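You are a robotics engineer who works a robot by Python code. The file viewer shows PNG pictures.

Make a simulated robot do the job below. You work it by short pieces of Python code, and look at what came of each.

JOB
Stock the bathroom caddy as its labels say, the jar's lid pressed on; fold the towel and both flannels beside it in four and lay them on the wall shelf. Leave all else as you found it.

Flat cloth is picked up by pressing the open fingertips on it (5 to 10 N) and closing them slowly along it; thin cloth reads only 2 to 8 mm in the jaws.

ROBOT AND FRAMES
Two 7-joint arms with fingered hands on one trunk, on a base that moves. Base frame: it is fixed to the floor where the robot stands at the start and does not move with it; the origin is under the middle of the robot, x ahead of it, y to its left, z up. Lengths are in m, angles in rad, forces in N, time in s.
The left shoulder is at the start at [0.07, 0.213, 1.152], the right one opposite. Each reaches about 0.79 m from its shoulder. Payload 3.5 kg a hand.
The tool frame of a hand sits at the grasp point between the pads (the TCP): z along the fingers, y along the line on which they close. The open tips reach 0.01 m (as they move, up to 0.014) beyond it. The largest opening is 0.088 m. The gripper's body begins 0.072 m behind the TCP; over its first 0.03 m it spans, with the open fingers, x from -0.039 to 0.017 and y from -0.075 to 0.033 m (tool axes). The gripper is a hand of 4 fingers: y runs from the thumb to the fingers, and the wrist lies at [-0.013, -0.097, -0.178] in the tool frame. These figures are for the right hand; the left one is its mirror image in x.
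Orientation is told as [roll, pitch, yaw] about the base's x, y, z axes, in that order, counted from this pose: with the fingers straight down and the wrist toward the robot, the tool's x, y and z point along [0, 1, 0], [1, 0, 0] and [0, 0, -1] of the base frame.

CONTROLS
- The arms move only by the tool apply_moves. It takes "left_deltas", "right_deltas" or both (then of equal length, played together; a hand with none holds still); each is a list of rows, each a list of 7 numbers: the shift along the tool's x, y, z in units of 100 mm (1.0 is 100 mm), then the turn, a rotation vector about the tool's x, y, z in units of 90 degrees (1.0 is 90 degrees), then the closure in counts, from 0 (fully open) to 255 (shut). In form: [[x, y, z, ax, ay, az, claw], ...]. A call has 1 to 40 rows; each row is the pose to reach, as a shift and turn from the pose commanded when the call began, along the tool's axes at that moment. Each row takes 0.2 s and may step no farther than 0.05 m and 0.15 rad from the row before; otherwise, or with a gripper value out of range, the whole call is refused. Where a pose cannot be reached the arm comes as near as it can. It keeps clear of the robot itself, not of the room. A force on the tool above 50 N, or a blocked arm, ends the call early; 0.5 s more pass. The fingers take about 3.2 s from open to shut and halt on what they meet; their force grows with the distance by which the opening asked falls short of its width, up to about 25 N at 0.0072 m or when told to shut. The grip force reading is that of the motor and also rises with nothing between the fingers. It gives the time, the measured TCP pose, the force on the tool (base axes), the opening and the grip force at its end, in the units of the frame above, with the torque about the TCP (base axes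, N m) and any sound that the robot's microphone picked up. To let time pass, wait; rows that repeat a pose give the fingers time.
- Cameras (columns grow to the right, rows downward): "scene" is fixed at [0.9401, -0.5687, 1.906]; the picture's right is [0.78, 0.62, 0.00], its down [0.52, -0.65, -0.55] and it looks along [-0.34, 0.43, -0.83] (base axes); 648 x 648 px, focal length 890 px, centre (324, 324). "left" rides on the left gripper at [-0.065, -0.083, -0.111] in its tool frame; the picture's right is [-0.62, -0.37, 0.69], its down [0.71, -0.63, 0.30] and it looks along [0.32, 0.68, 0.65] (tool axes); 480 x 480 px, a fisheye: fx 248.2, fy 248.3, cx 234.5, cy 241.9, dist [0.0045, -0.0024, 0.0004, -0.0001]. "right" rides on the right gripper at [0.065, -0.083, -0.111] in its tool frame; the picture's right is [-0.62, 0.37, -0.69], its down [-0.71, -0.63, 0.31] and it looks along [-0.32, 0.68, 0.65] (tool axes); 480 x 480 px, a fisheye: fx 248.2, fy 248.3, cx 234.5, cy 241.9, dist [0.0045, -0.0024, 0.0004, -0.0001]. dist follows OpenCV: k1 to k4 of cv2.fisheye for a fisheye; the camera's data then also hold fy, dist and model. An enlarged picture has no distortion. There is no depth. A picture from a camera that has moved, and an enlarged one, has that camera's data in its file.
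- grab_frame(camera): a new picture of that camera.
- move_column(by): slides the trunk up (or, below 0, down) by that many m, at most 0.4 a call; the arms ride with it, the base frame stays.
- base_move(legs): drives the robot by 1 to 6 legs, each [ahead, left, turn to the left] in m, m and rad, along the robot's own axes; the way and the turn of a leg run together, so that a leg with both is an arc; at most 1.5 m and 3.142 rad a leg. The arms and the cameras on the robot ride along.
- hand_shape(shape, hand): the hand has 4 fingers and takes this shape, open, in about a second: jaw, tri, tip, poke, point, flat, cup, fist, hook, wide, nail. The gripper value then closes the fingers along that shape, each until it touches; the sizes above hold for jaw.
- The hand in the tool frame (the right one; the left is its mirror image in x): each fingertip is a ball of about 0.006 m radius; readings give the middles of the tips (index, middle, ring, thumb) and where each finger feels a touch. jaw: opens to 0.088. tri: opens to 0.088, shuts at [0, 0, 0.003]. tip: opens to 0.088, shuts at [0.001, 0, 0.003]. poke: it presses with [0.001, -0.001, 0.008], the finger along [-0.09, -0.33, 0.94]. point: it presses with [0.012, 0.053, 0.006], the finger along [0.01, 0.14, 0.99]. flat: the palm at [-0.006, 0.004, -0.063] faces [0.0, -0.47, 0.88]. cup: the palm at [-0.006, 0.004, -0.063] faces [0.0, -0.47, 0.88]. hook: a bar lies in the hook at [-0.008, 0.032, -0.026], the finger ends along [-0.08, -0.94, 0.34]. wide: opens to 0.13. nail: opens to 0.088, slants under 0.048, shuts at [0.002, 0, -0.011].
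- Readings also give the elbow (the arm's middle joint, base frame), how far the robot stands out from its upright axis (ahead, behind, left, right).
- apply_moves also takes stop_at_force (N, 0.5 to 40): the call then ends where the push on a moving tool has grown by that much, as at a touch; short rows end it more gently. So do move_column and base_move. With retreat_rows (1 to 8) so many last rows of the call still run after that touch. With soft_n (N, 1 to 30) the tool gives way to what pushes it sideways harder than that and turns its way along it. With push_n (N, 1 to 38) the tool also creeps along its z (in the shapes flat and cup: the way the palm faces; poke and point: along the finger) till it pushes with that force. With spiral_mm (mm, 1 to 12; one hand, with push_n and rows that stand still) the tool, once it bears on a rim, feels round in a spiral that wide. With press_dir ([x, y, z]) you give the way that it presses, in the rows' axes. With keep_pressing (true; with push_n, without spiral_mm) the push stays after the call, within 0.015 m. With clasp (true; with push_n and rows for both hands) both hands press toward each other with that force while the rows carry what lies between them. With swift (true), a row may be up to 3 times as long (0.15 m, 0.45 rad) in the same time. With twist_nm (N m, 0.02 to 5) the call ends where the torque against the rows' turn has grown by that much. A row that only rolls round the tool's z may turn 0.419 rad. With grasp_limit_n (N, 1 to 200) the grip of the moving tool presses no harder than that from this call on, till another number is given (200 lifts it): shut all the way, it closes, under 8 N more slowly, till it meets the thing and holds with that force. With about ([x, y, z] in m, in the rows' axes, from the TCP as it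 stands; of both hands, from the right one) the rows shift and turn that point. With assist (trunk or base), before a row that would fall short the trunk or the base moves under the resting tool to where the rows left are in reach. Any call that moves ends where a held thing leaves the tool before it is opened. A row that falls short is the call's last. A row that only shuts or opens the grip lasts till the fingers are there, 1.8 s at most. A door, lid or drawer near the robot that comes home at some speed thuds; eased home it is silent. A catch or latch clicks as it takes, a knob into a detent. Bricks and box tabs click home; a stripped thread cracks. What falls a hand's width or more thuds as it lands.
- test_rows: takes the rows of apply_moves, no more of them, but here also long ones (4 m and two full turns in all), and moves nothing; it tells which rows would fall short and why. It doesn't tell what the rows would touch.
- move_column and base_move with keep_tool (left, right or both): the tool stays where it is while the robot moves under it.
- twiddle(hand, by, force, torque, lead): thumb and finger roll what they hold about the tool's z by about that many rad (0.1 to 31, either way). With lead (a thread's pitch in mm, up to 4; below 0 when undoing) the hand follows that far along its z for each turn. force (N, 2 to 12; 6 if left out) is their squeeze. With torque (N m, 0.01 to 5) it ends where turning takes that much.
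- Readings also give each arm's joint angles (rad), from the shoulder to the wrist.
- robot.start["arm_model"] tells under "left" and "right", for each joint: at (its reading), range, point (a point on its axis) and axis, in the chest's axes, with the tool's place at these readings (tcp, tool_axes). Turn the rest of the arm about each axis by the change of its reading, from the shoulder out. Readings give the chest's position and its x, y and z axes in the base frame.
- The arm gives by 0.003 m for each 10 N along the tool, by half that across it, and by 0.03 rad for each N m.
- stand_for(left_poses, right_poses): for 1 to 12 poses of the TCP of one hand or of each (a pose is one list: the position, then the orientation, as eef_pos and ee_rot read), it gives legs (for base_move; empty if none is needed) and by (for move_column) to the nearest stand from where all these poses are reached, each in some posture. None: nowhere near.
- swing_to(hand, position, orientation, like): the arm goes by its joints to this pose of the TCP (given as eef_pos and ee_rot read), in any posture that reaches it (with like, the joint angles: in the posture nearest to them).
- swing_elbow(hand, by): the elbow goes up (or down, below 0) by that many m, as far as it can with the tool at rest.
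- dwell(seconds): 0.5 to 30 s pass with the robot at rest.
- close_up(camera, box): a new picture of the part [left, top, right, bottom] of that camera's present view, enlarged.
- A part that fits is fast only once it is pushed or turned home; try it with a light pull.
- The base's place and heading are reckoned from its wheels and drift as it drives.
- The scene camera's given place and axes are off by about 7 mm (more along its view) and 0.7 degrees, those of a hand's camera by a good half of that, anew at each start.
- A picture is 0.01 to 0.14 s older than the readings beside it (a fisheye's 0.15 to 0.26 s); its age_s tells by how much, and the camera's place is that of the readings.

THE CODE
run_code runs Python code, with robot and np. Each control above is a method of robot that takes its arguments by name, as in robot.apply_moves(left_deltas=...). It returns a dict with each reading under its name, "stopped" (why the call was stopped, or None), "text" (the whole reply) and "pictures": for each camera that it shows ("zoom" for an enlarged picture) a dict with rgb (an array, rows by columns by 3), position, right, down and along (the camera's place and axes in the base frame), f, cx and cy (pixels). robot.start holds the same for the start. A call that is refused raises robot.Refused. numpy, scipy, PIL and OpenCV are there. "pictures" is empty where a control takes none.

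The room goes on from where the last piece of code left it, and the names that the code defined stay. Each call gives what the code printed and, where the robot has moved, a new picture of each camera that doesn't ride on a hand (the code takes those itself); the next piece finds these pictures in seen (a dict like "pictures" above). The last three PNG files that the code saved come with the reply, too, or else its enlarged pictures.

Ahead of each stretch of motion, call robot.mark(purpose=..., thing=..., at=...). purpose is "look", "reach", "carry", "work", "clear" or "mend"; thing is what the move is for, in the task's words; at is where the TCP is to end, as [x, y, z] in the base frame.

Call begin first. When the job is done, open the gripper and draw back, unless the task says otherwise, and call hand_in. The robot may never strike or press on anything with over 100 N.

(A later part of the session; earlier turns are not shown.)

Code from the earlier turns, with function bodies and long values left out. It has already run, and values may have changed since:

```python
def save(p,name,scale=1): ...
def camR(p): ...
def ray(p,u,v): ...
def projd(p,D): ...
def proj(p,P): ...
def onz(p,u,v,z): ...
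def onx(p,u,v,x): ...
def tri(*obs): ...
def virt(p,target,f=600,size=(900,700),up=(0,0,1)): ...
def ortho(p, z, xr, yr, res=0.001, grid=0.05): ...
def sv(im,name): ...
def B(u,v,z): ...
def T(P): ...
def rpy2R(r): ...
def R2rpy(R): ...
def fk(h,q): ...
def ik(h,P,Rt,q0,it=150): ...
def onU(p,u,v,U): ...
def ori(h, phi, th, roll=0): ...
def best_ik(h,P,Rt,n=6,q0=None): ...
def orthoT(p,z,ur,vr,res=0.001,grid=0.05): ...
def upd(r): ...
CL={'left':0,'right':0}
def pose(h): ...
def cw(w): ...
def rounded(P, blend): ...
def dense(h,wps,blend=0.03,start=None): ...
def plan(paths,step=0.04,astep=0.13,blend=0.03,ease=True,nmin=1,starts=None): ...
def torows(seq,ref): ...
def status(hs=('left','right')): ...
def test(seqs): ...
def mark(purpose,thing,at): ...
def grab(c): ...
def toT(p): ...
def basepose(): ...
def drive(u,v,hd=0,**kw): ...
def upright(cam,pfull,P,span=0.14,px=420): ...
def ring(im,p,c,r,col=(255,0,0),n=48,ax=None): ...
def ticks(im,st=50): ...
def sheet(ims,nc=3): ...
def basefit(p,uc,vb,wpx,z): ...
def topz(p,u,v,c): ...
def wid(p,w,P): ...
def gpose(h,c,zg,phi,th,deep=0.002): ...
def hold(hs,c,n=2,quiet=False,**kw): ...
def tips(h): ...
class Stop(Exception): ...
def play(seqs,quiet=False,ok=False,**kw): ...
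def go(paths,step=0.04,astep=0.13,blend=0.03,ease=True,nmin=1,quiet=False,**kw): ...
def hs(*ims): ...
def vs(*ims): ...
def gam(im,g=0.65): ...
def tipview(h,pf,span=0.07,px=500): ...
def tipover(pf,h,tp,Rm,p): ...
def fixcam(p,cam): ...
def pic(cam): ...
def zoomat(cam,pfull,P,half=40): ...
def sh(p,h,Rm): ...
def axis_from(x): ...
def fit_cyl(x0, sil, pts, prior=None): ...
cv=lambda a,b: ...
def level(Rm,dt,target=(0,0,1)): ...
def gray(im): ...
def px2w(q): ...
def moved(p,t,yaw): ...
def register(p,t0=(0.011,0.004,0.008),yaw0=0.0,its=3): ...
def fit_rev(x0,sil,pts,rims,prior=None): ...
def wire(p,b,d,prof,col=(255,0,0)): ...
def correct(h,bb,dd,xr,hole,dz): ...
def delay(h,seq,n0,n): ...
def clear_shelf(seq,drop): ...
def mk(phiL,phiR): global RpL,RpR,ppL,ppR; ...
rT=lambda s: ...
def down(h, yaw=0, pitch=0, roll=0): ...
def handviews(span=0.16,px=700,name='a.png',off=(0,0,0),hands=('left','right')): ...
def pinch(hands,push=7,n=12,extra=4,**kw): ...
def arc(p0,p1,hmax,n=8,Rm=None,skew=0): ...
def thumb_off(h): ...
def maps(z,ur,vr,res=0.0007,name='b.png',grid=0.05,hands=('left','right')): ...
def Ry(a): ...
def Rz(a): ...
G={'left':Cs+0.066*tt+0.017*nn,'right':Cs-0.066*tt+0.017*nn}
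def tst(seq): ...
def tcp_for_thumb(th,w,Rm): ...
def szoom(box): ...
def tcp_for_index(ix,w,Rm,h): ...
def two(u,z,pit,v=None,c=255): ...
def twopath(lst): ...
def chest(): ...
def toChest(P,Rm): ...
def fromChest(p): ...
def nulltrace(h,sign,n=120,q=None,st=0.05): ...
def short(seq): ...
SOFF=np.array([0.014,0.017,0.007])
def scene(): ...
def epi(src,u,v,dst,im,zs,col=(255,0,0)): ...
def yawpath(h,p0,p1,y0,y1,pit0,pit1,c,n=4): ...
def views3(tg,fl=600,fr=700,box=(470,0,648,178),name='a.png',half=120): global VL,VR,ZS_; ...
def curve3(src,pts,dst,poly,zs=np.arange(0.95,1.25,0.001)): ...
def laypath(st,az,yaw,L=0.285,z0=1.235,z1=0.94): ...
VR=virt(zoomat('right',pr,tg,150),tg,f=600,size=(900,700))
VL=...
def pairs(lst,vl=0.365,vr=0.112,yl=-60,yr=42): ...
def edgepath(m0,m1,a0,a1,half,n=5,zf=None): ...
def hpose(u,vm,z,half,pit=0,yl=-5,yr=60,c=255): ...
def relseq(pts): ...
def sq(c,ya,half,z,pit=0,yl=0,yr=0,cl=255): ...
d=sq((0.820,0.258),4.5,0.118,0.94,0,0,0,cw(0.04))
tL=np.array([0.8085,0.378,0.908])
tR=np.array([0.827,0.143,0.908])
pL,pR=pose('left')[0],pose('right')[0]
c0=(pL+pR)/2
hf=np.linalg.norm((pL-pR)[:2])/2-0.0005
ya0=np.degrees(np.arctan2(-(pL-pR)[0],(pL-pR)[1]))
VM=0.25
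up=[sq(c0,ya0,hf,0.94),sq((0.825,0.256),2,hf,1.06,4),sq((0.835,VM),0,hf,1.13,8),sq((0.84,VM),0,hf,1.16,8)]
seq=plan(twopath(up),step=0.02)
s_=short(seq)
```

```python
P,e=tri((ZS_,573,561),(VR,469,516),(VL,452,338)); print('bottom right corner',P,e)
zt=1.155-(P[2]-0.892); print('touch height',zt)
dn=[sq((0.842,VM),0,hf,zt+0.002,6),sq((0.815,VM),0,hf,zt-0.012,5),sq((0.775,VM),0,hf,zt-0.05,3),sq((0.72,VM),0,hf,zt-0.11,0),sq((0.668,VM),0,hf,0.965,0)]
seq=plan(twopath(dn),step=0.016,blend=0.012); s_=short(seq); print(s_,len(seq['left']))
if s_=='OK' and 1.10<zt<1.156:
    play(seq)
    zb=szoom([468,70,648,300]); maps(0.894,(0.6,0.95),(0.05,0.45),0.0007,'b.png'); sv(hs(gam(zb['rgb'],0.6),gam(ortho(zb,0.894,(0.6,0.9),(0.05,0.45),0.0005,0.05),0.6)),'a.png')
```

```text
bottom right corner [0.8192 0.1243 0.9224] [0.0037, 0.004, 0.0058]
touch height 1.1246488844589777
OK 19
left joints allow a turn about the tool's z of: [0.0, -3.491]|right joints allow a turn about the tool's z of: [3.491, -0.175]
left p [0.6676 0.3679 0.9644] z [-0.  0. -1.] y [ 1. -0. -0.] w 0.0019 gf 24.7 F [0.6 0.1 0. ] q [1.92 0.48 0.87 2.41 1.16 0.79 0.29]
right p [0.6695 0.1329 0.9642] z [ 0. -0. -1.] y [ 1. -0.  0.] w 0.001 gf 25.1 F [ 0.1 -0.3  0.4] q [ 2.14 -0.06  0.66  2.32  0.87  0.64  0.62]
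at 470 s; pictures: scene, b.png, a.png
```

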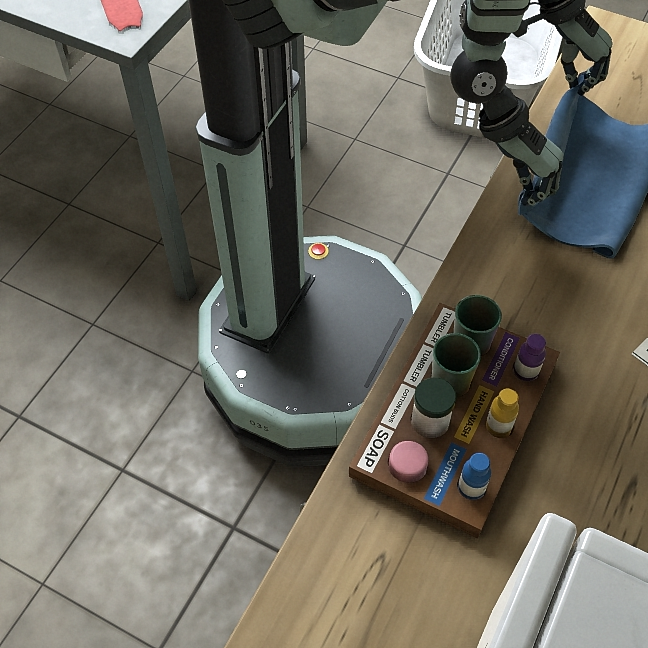

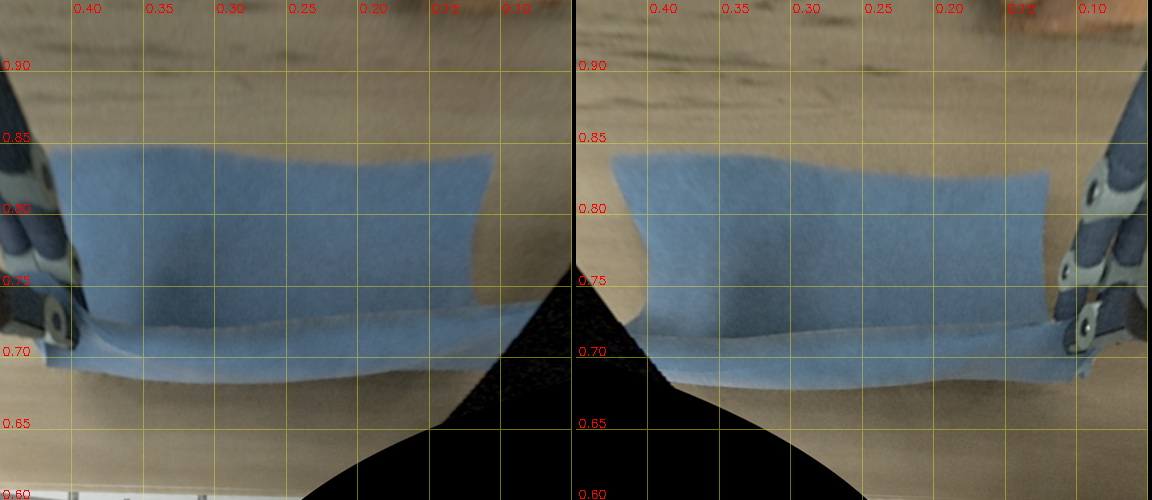

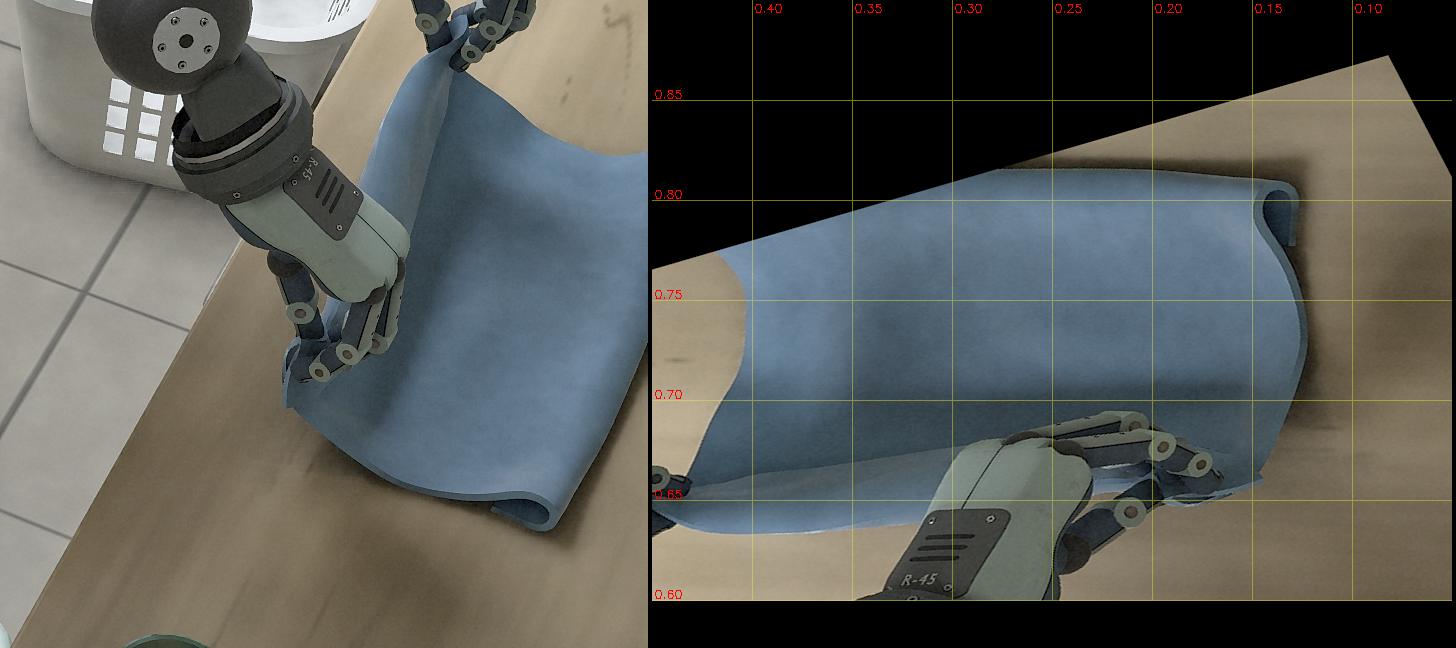

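```python
mark('work','blue flannel',(0.605,0.133,0.964))
b=basepose(); drive(0.205,b[1],b[2]); status()
zb=szoom([448,70,648,300]); maps(0.894,(0.56,0.91),(0.05,0.45),0.0007,'b.png'); sv(hs(gam(zb['rgb'],0.6),gam(ortho(zb,0.894,(0.56,0.86),(0.05,0.45),0.0005,0.05),0.6)),'a.png')
```

```text
base [ 0.2063  0.22   -0.003 ] None
left p [0.601  0.3684 0.9655] z [-0.  0. -1.] y [ 1. -0. -0.] w 0.0019 gf 24.8 F [ 0.6 -0.  -0.2] q [1.92 0.48 0.87 2.4  1.16 0.78 0.28]
right p [0.6026 0.1336 0.9652] z [ 0. -0. -1.] y [ 1. -0.  0.] w 0.001 gf 25.1 F [ 0.5 -0.6  0.7] q [ 2.14 -0.06  0.66  2.32  0.87  0.64  0.61]
at 471 s; pictures: scene, b.png, a.png
```

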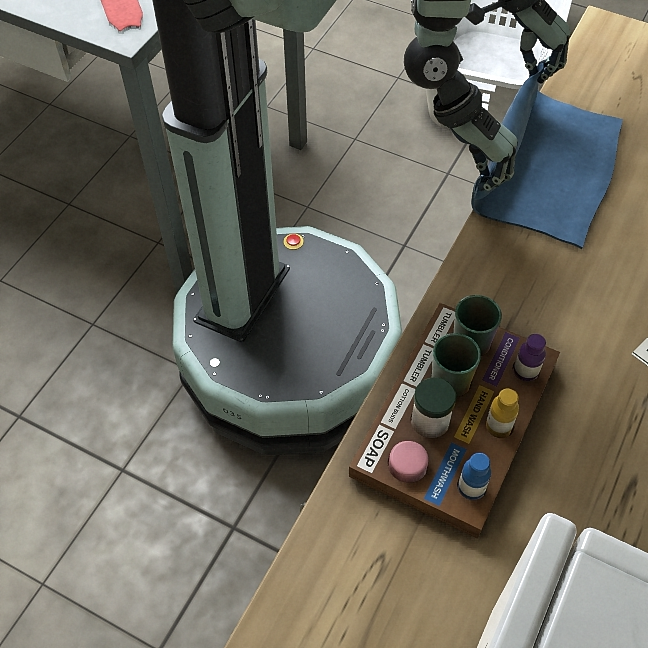

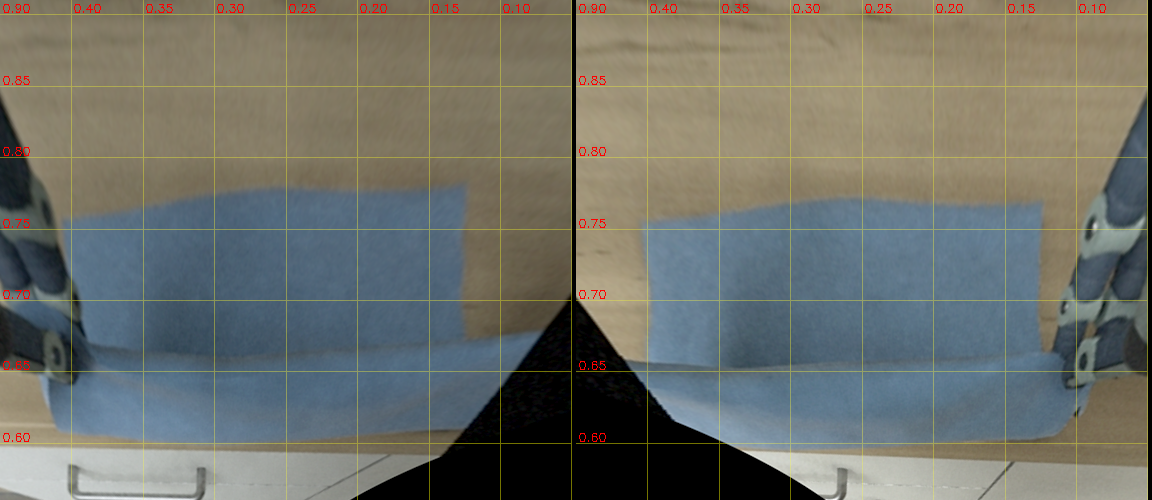

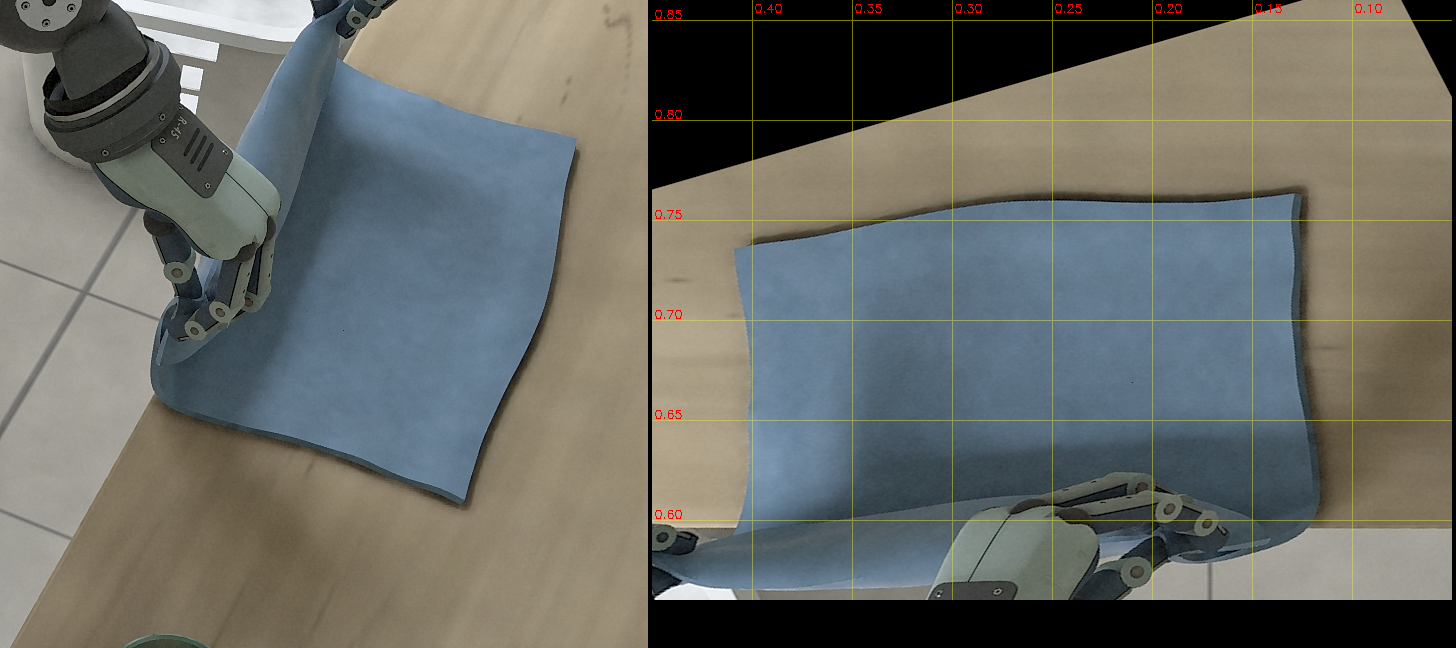

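```python
fw=[sq((0.655,0.255),1,hf,0.963,12),sq((0.695,0.259),2.5,hf,0.949,24),sq((0.714,0.261),3,hf,0.928,28)]
seq=plan(twopath(fw),step=0.014,astep=0.07,blend=0.015); s_=short(seq); print(s_,len(seq['left']))
mark('work','blue flannel',fw[-1]['right'][0])
if s_=='OK':
    play(seq)
    zb=szoom([448,70,648,300]); sv(hs(gam(zb['rgb'],0.6),gam(ortho(zb,0.896,(0.56,0.86),(0.05,0.45),0.0005,0.05),0.6)),'a.png')
    sv(gam(szoom([520,180,620,270])['rgb'],0.6),'b.png')
```

```text
OK 12
left joints allow a turn about the tool's z of: [0.0, 0.0]|right joints allow a turn about the tool's z of: [3.84, -0.175]
left p [0.7098 0.3781 0.9275] z [ 0.46  0.03 -0.89] y [0.88 0.05 0.46] w 0.0016 gf 24.7 F [1.4 0.9 0.2] q [1.72 0.27 0.6  2.04 0.94 1.35 0.3 ]
right p [0.7209 0.1442 0.9272] z [ 0.47  0.02 -0.88] y [0.88 0.04 0.47] w 0.0006 gf 25.0 F [-0.4 -0.2 -0.9] q [ 1.78 -0.19  0.48  1.9   1.06  1.14  0.7 ]
at 475 s; pictures: scene, a.png, b.png
```

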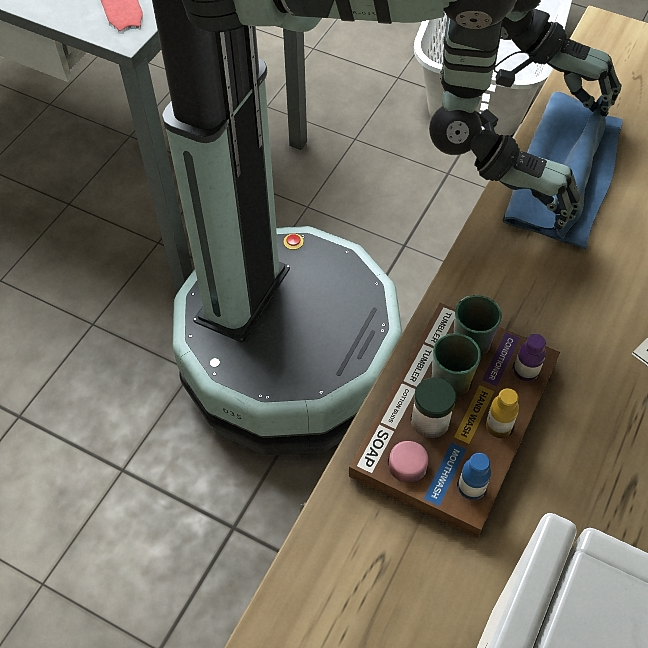

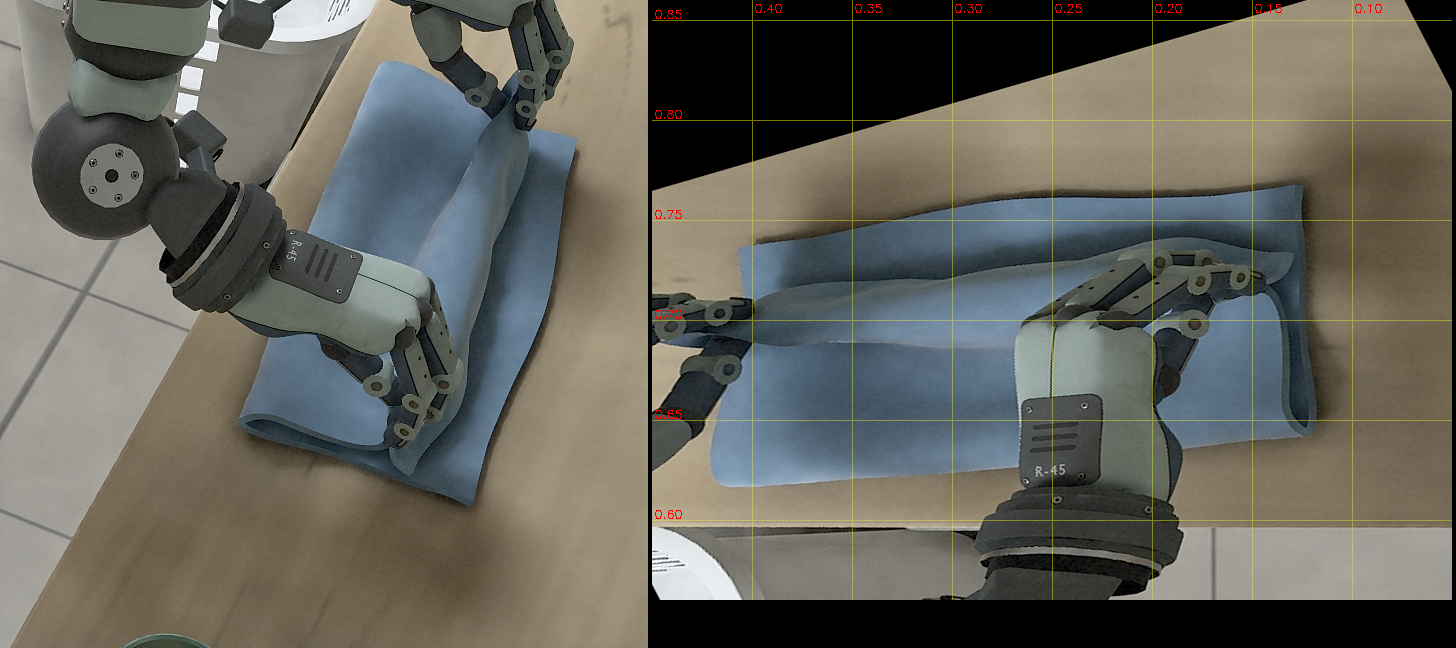

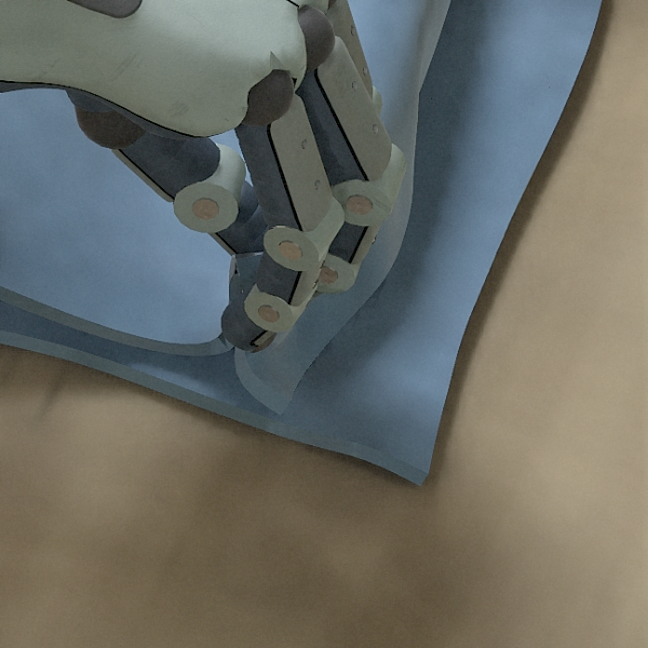

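```python
pts=[]
for f in np.linspace(0,1,6)[1:]:
    pts.append(sq((0.714+0.012*f,0.261),3,hf,0.928+0.006*f,28,cl=255+(cw(0.03)-255)*f))
seq=relseq(pts)
end=sq((0.735,0.261),3,hf,1.02,10,cl=cw(0.04))
rest=plan({h:[(seq[h][-1][0]+[0.005,0,0.035],None,cw(0.04)),end[h]] for h in G},starts={h:seq[h][-1] for h in G},step=0.025)
seq={h:seq[h]+rest[h] for h in G}; s_=short(seq); print(s_)
mark('clear','blue flannel',end['right'][0])
if s_=='OK':
    play(seq)
    zb=szoom([478,80,648,280]); maps(0.897,(0.56,0.86),(0.05,0.45),0.0007,'b.png'); sv(hs(gam(zb['rgb'],0.6),gam(ortho(zb,0.897,(0.56,0.86),(0.05,0.45),0.0005,0.05),0.6)),'a.png')
```

```text
OK
left joints allow a turn about the tool's z of: [3.665, -3.84]|right joints allow a turn about the tool's z of: [1.396, -4.014]
left p [0.7277 0.3781 1.0193] z [ 0.18  0.01 -0.98] y [0.98 0.05 0.18] w 0.0381 gf 0.1 F [0.7 0.2 0. ] q [2.23 0.31 0.53 2.12 0.65 0.64 0.06]
right p [0.741  0.1445 1.0201] z [ 0.18  0.01 -0.98] y [0.98 0.06 0.18] w 0.0384 gf 0.1 F [ 0.3 -1.2 -0.2] q [ 2.27 -0.06  0.48  1.98  0.5   0.5   0.2 ]
at 478 s; pictures: scene, b.png, a.png
```

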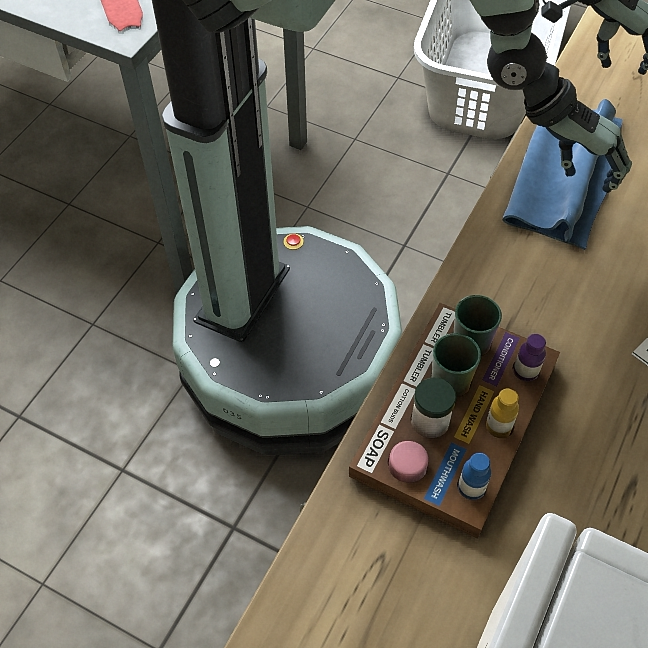

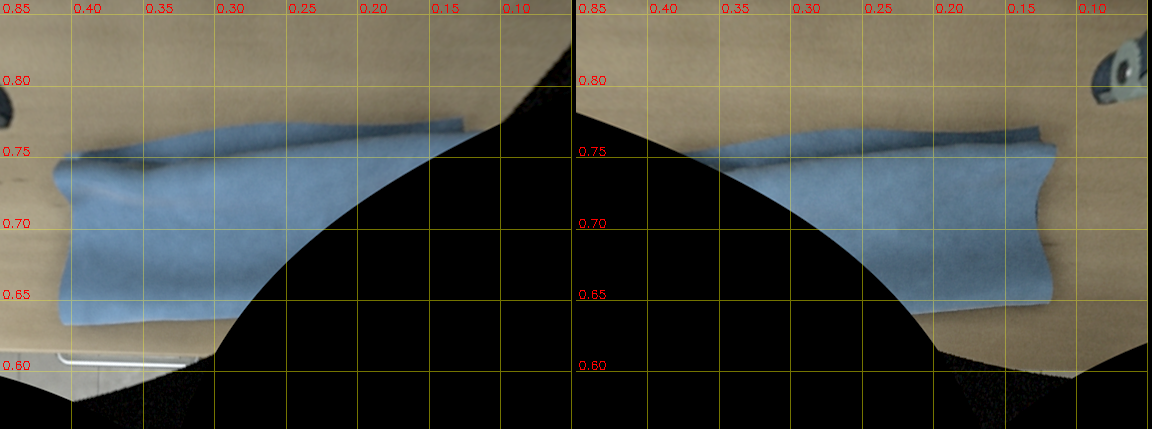

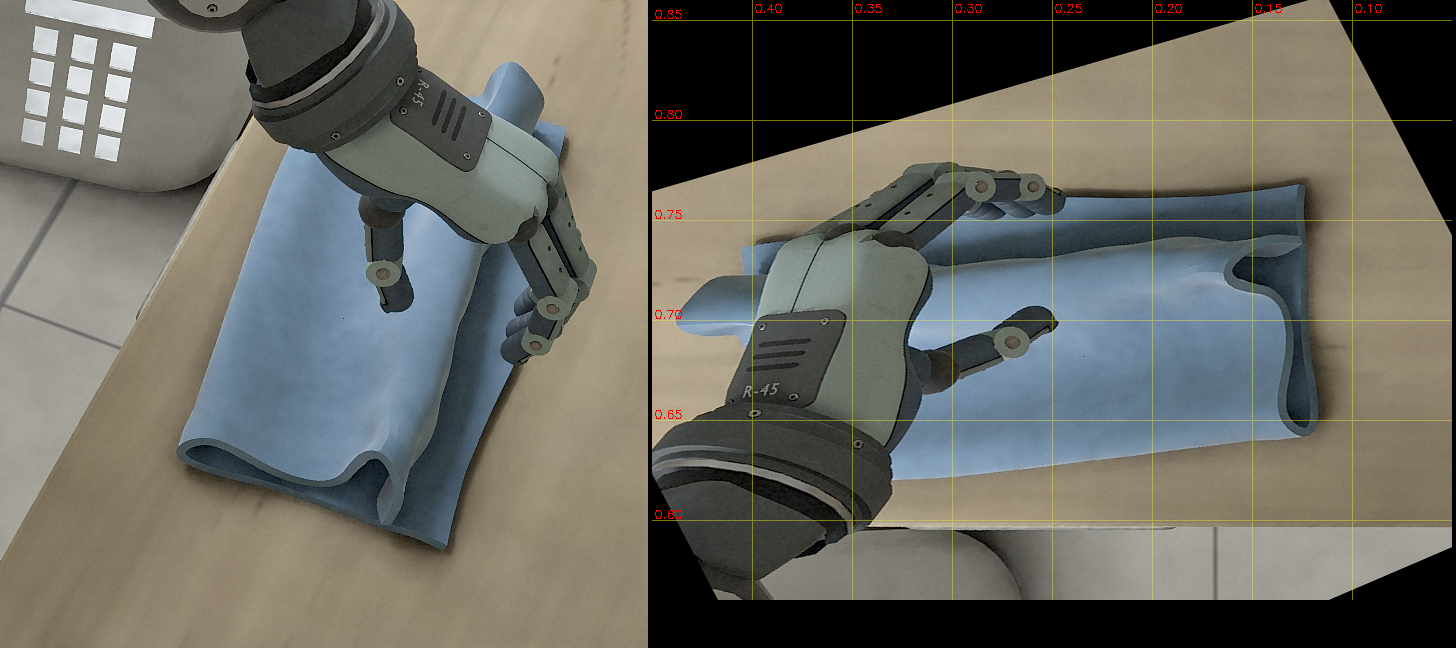

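```python
zs_=szoom([520,180,620,270]); 
pr=pic('right'); zr=zoomat('right',pr,(0.73,0.14,0.915),70); VR=virt(zr,(0.73,0.14,0.915),f=1200,size=(600,500))
pl=pic('left'); zl=zoomat('left',pl,(0.72,0.385,0.915),70); VL=virt(zl,(0.72,0.385,0.915),f=1200,size=(600,500))
sv(hs(ticks(gam(VL['rgb'],0.6)),ticks(gam(VR['rgb'],0.6)),ticks(gam(zs_['rgb'],0.6))),'a.png')
print(tips('right'))
```

```text
[[0.7659 0.1502 1.0214]
 [0.7673 0.1373 1.022 ]
 [0.7684 0.123  1.0245]
 [0.7165 0.1435 1.0126]]
at 478 s; pictures: a.png
```

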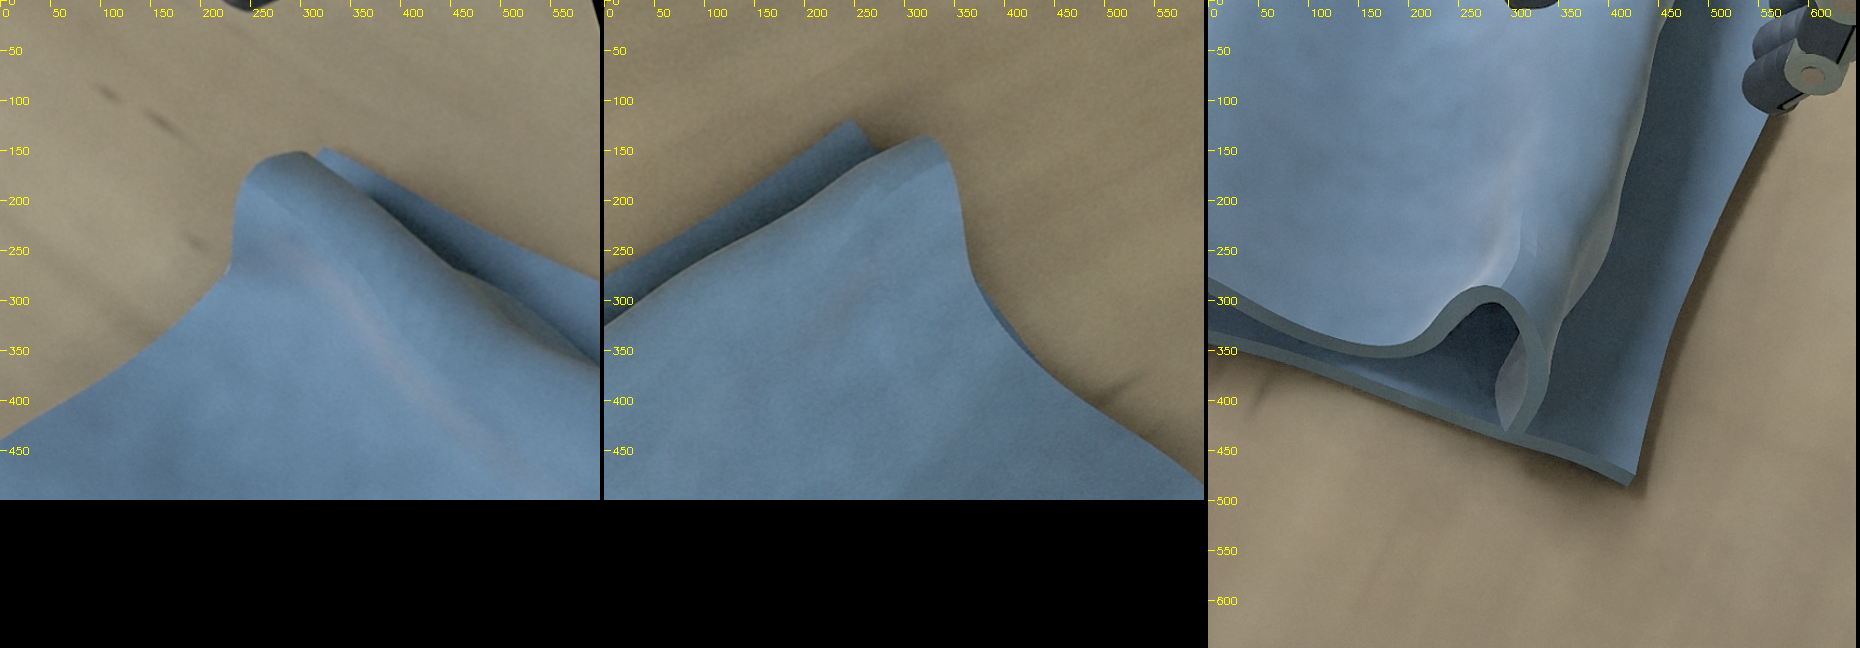

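```python
a=onz(VR,248,120,0.8935); b_=onz(zs_,428,474,0.8935); print(a,b_,b_-a)
SOFF=SOFF+(b_-a); print(SOFF)
zs_=szoom([520,180,620,270]); zb=szoom([478,80,648,280])
print('apex right',tri((zs_,285,286),(VR,338,150)))
print('apex left',tri((zb,512,63),(VL,255,165)))
print('edge right',onz(zs_,300,432,0.897))
```

```text
[0.7739 0.1239 0.8935] [0.7682 0.1303 0.8935] [-0.0057  0.0064  0.    ]
[0.0083 0.0234 0.007 ]
apex right (array([0.733 , 0.1272, 0.9322]), [0.0023, 0.0023])
apex left (array([0.7122, 0.3882, 0.9386]), [0.0055, 0.0055])
edge right [0.745  0.1191 0.897 ]
at 478 s; pictures: 966_zoom.png, 967_zoom.png
```

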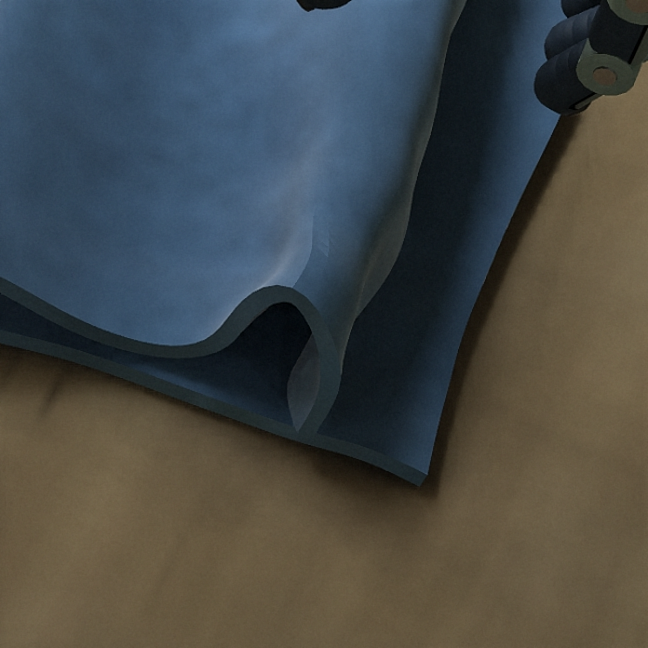

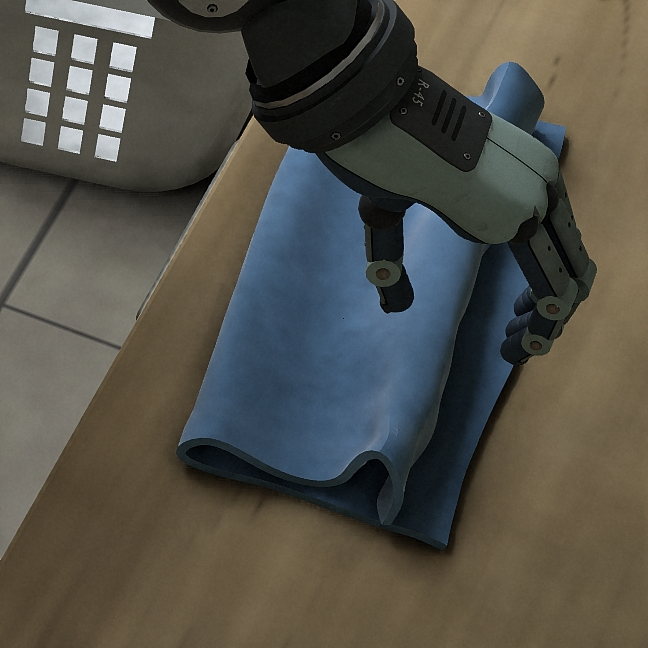

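```python
mark('mend','blue flannel',(0.735,0.146,0.922))
g=sq((0.726,0.260),4.5,0.1155,0.922,12,cl=cw(0.04))
seq=plan(twopath([sq((0.726,0.260),4.5,0.1155,0.96,12,cl=cw(0.04)),g]),step=0.02); s_=short(seq); print(s_)
if s_=='OK':
    play(seq,quiet=True)
    pinch(['left','right'],push=0,n=7,extra=2)
    lift=sq((0.706,0.260),4,0.115,0.958,42)
    seq=plan(twopath([sq((0.722,0.260),4.5,0.115,0.94,20),lift]),step=0.012,astep=0.09); s_=short(seq); print(s_)
    if s_=='OK': play(seq)
    zs_=szoom([500,160,620,280]); zb=szoom([478,60,648,280]); sv(hs(gam(zs_['rgb'],0.6),gam(zb['rgb'],0.6)),'a.png')
```

```text
OK
left joints allow a turn about the tool's z of: [3.491, -4.014]|right joints allow a turn about the tool's z of: [1.745, -4.189]
left [[-0.0094, 0.0094, 0.0034], [0.0097, 0.0094, 0.0019], [0.0228, 0.0055, -0.0003], [-0.0022, -0.0041, 0.0003]] None
right [[0.0097, 0.0099, 0.0021], [-0.0104, 0.0086, 0.0012], [-0.0228, 0.006, 0.0002], [0.0035, -0.0011, -0.0007]] None
None
left p [0.7171 0.3745 0.9218] z [ 0.21  0.02 -0.98] y [0.98 0.08 0.21] w 0.0083 gf 24.9 F [1.1 0.7 0.1] q [1.92 0.2  0.47 2.   0.62 0.88 0.15]
right p [0.7356 0.1449 0.9222] z [ 0.2   0.02 -0.98] y [0.98 0.07 0.2 ] w 0.0077 gf 24.9 F [ 0.3 -0.7 -0.2] q [ 1.97 -0.13  0.38  1.86  0.44  0.72  0.2 ]
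OK
left joints allow a turn about the tool's z of: [1.047, -0.873]|right joints allow a turn about the tool's z of: [1.047, -0.524]
left p [0.698  0.3759 0.9576] z [ 0.67  0.04 -0.74] y [0.74 0.06 0.67] w 0.0038 gf 25.0 F [2.3 1.3 0.4] q [1.39 0.54 1.01 2.08 1.17 1.83 0.12]
right p [0.7129 0.147  0.9572] z [ 0.67  0.05 -0.74] y [0.74 0.06 0.67] w 0.0045 gf 25.3 F [-0.1 -0.3 -2. ] q [1.41 0.27 1.01 1.92 1.34 1.74 0.28]
at 487 s; pictures: scene, a.png
```

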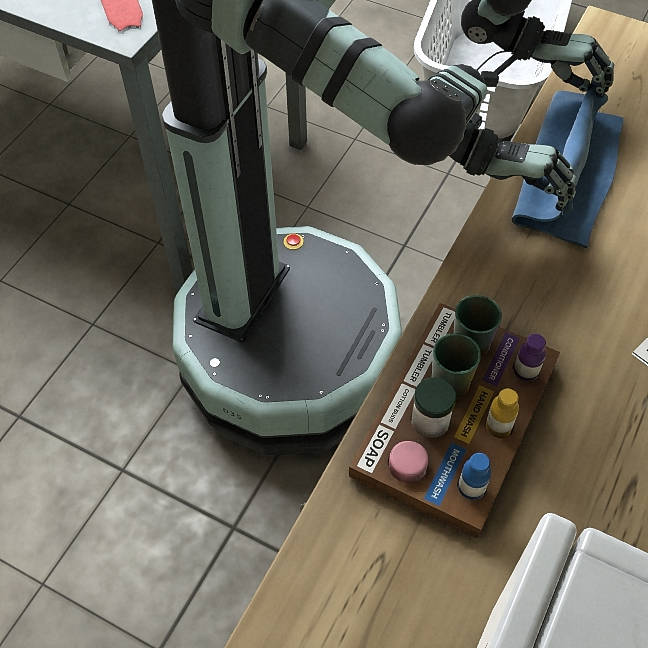

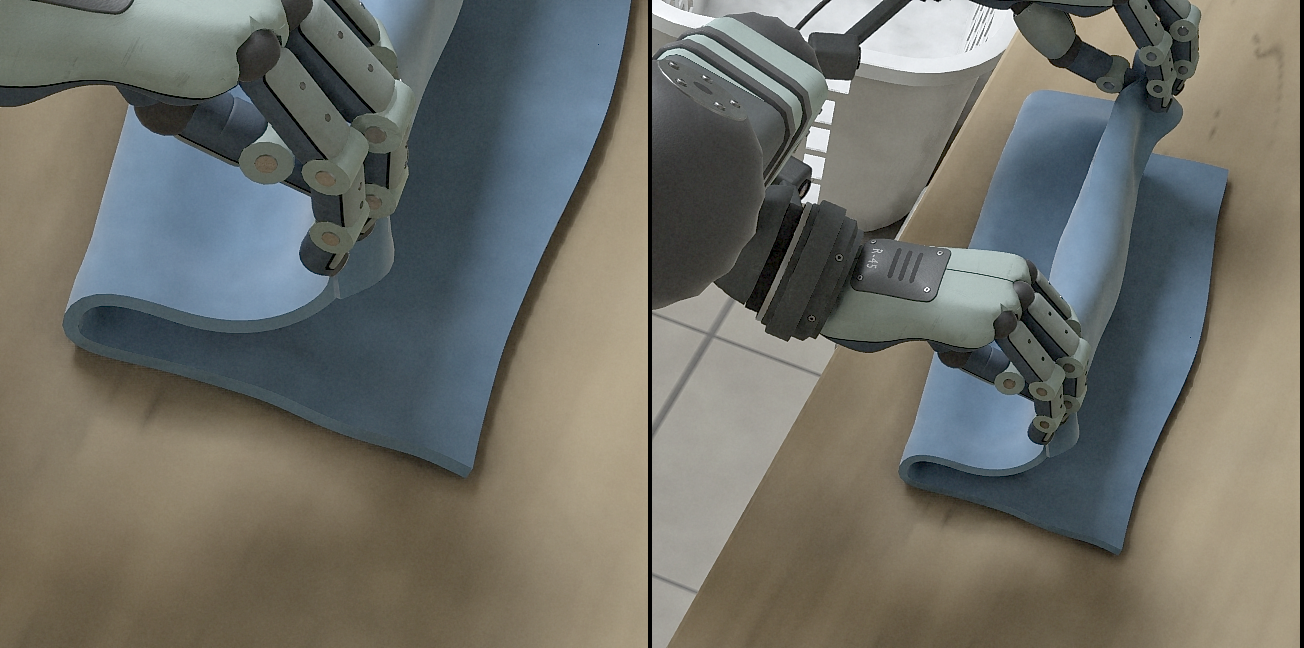

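```python
pts=[sq((0.752,0.261),4,0.115,0.956,42),sq((0.764,0.261),4,0.115,0.941,42),sq((0.753,0.261),4,0.115,0.927,40),sq((0.728,0.261),4,0.115,0.916,36)]
seq=plan(twopath(pts),step=0.008,astep=0.09,blend=0.008); s_=short(seq); print(s_,len(seq['left']))
mark('mend','blue flannel',pts[-1]['right'][0])
if s_=='OK':
    play(seq)
    zs_=szoom([500,160,620,280]); zb=szoom([478,60,648,280]); sv(hs(gam(zs_['rgb'],0.6),gam(zb['rgb'],0.6)),'a.png')
```

```text
OK 16
left joints allow a turn about the tool's z of: [0.349, -1.396]|right joints allow a turn about the tool's z of: [2.094, -0.175]
left p [0.7197 0.3751 0.9169] z [ 0.59  0.04 -0.81] y [0.8  0.06 0.59] w 0.0038 gf 25.2 F [2.  1.6 0.9] q [1.52 0.31 0.74 1.91 1.14 1.58 0.38]
right p [0.7371 0.1459 0.9165] z [ 0.59  0.04 -0.81] y [0.8  0.06 0.59] w 0.0045 gf 24.7 F [ 0.1 -0.4 -1. ] q [ 1.61 -0.06  0.57  1.77  1.1   1.39  0.55]
at 491 s; pictures: scene, a.png
```

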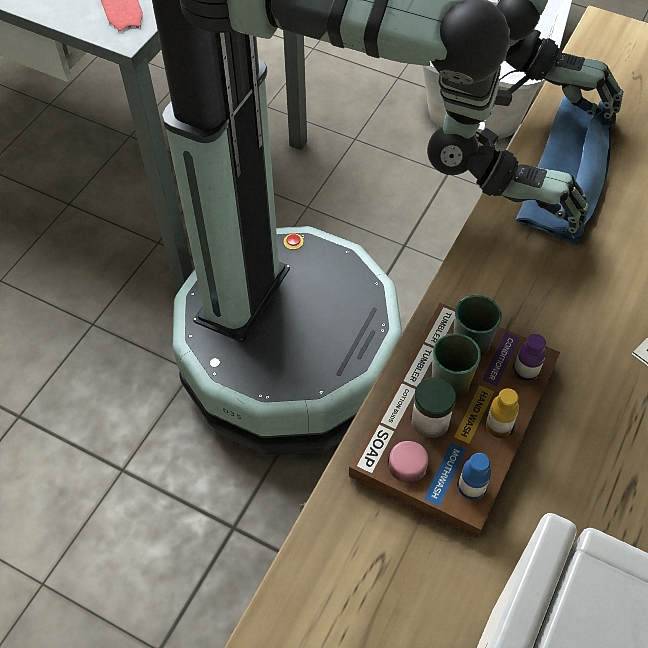

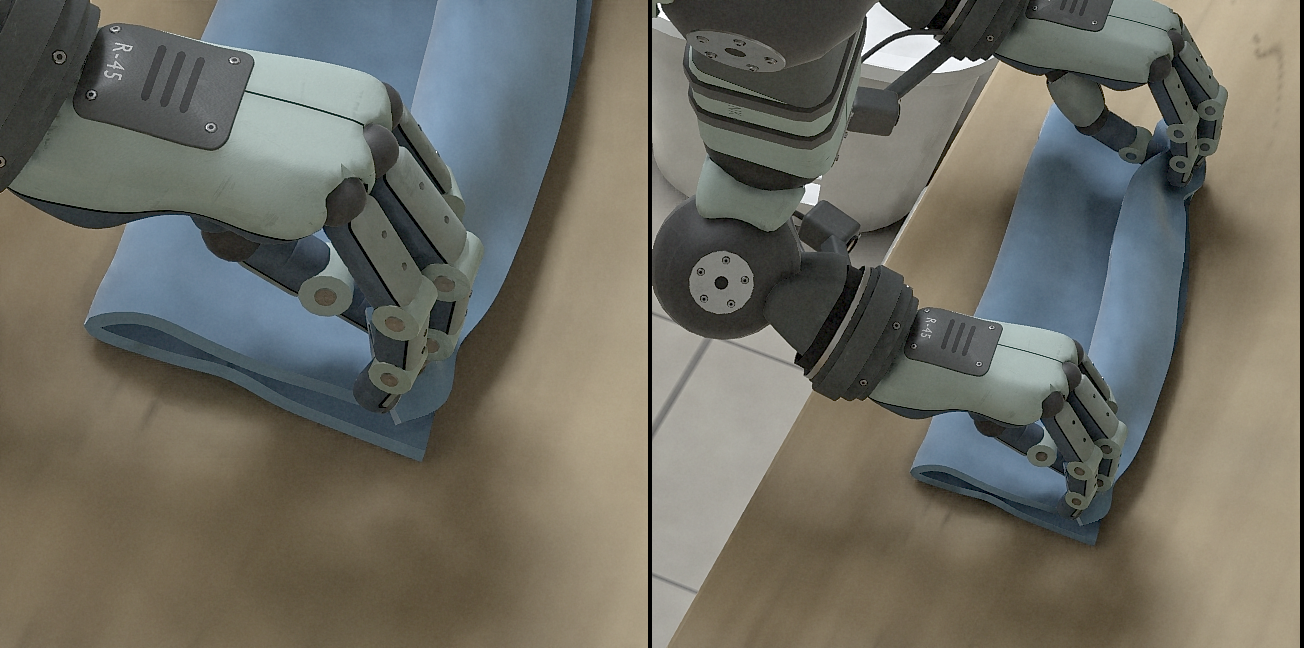

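```python
pts=[sq((0.727,0.261),4,0.115,0.914,18),sq((0.726,0.261),4,0.115,0.909,2)]
seq=plan(twopath(pts),step=0.008,astep=0.12,blend=0.004); s_=short(seq); print(s_,len(seq['left']))
mark('mend','blue flannel',pts[-1]['right'][0])
if s_=='OK':
    play(seq)
    r=hold(['left','right'],255,4,push_n=5)
    for h in G: print(tips(h))
    zs_=szoom([500,160,620,280]); zb=szoom([478,60,648,280]); sv(hs(gam(zs_['rgb'],0.6),gam(zb['rgb'],0.6)),'a.png')
```

```text
OK 7
left joints allow a turn about the tool's z of: [4.189, -4.014]|right joints allow a turn about the tool's z of: [1.396, -2.793]
left p [0.7178 0.3746 0.9123] z [ 0.03  0.   -1.  ] y [1.   0.06 0.03] w 0.0035 gf 25.1 F [ 1.8 -0.   5.5] q [2.02 0.02 0.26 1.92 0.34 0.56 0.17]
right p [0.7325 0.148  0.9114] z [ 0.03  0.01 -1.  ] y [1.   0.07 0.03] w 0.0029 gf 25.3 F [-0.1  0.1  5.5] q [ 1.99 -0.15  0.34  1.77  0.35  0.45  0.16]
left p [0.7172 0.3744 0.9127] z [ 0.03  0.   -1.  ] y [1.   0.06 0.03] w 0.0035 gf 24.3 F [ 2.  -0.3  4.3] q [2.03 0.02 0.26 1.93 0.34 0.56 0.17]
right p [0.7325 0.1477 0.9116] z [ 0.03  0.01 -1.  ] y [1.   0.07 0.03] w 0.0029 gf 25.1 F [-0.1  0.6  5.2] q [ 2.   -0.15  0.34  1.77  0.35  0.45  0.15]
[[0.7251 0.3689 0.9101]
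 [0.7273 0.3841 0.9085]
 [0.7184 0.3978 0.9126]
 [0.7151 0.3777 0.9119]]
[[0.743  0.1561 0.9078]
 [0.7398 0.139  0.9099]
 [0.7375 0.1243 0.912 ]
 [0.7343 0.1501 0.9123]]
at 494 s; pictures: scene, a.png
```

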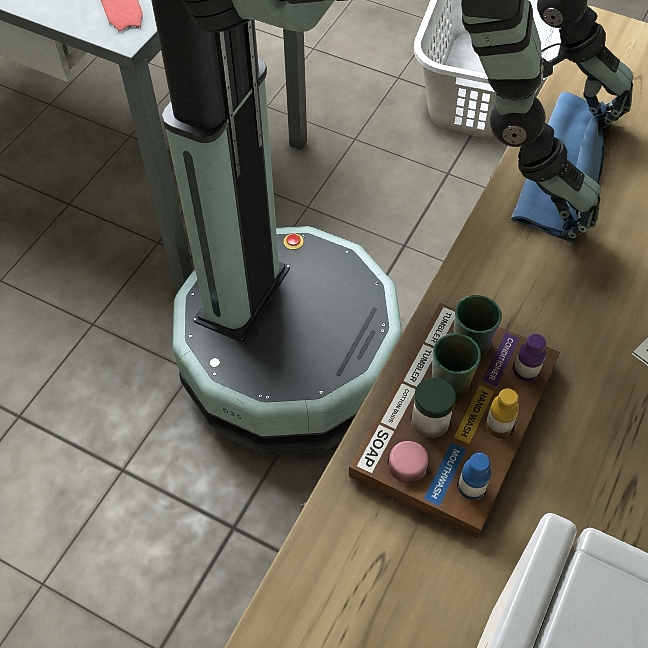

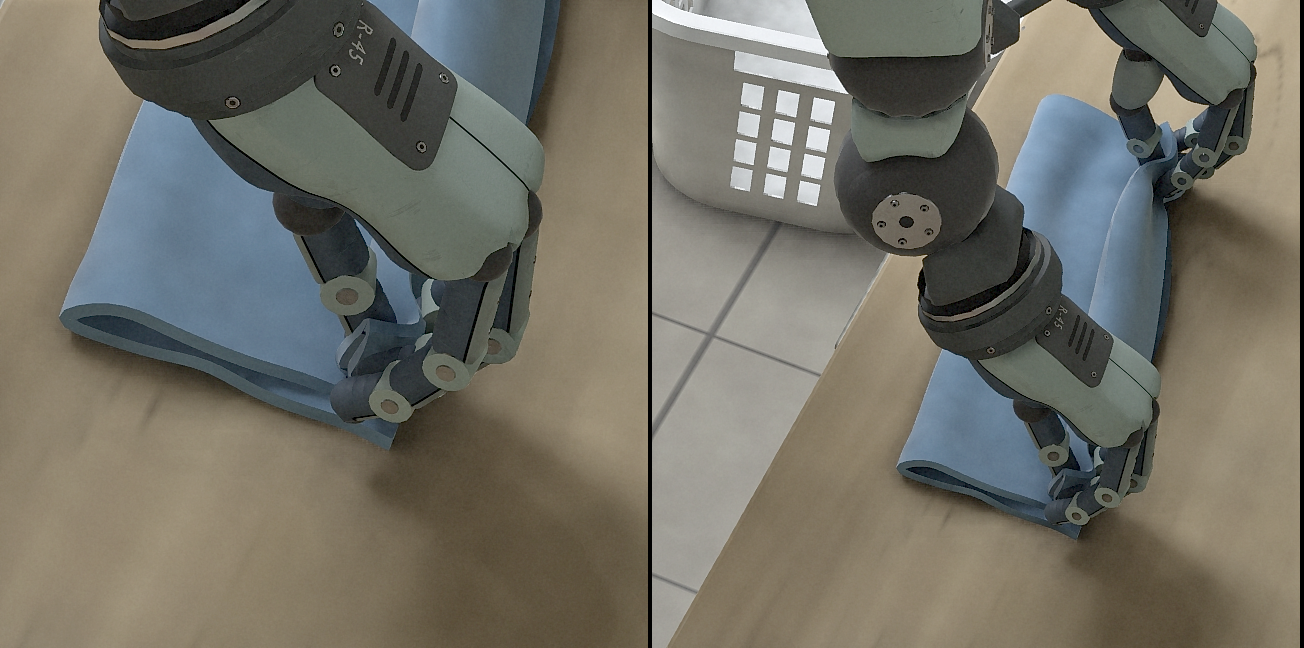

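```python
seq={}
for h in G:
    ix=tips(h)[0].copy(); ix[2]-=0.0015; p0,R0_=pose(h); rows=[]
    off0=p0-tcp_for_index(ix,0.004,R0_,h); off0[2]-=0.0015
    for f in np.linspace(0,1,10)[1:]:
        w=0.004+0.046*f; pit=2+12*min(1,f*2.5)-5*max(0,f-0.4)/0.6; Rm=Rz(4)@Ry(pit)@down(h)
        rows.append((tcp_for_index(ix,w,Rm,h)+off0*(1-f),Rm,cw(w)))
    seq[h]=rows+[rows[-1]]
s_=short(seq); print(s_)
if s_=='OK':
    play(seq)
    for h in G: print(tips(h))
    zs_=szoom([500,160,620,280]); zb=szoom([478,60,648,280]); sv(hs(gam(zs_['rgb'],0.6),gam(zb['rgb'],0.6)),'a.png')
```

```text
OK
left joints allow a turn about the tool's z of: [3.491, -4.014]|right joints allow a turn about the tool's z of: [1.396, -4.189]
left p [0.6942 0.3717 0.9096] z [ 0.14  0.01 -0.99] y [0.99 0.07 0.14] w 0.057 gf 0.1 F [ 2.8  0.4 10.6] q [ 1.98 -0.02  0.29  2.03  0.49  0.8   0.33]
right p [0.7138 0.1473 0.9093] z [ 0.15  0.01 -0.99] y [0.99 0.07 0.15] w 0.0573 gf 0.0 F [ 2.8 -0.3 14.7] q [ 1.96 -0.16  0.38  1.88  0.47  0.7   0.25]
[[0.7258 0.3684 0.9117]
 [0.7235 0.3828 0.9091]
 [0.7232 0.3962 0.9139]
 [0.6529 0.3699 0.9016]]
[[0.7447 0.1548 0.9108]
 [0.7453 0.1408 0.9098]
 [0.7449 0.1268 0.9142]
 [0.6713 0.1441 0.902 ]]
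at 497 s; pictures: scene, a.png
```

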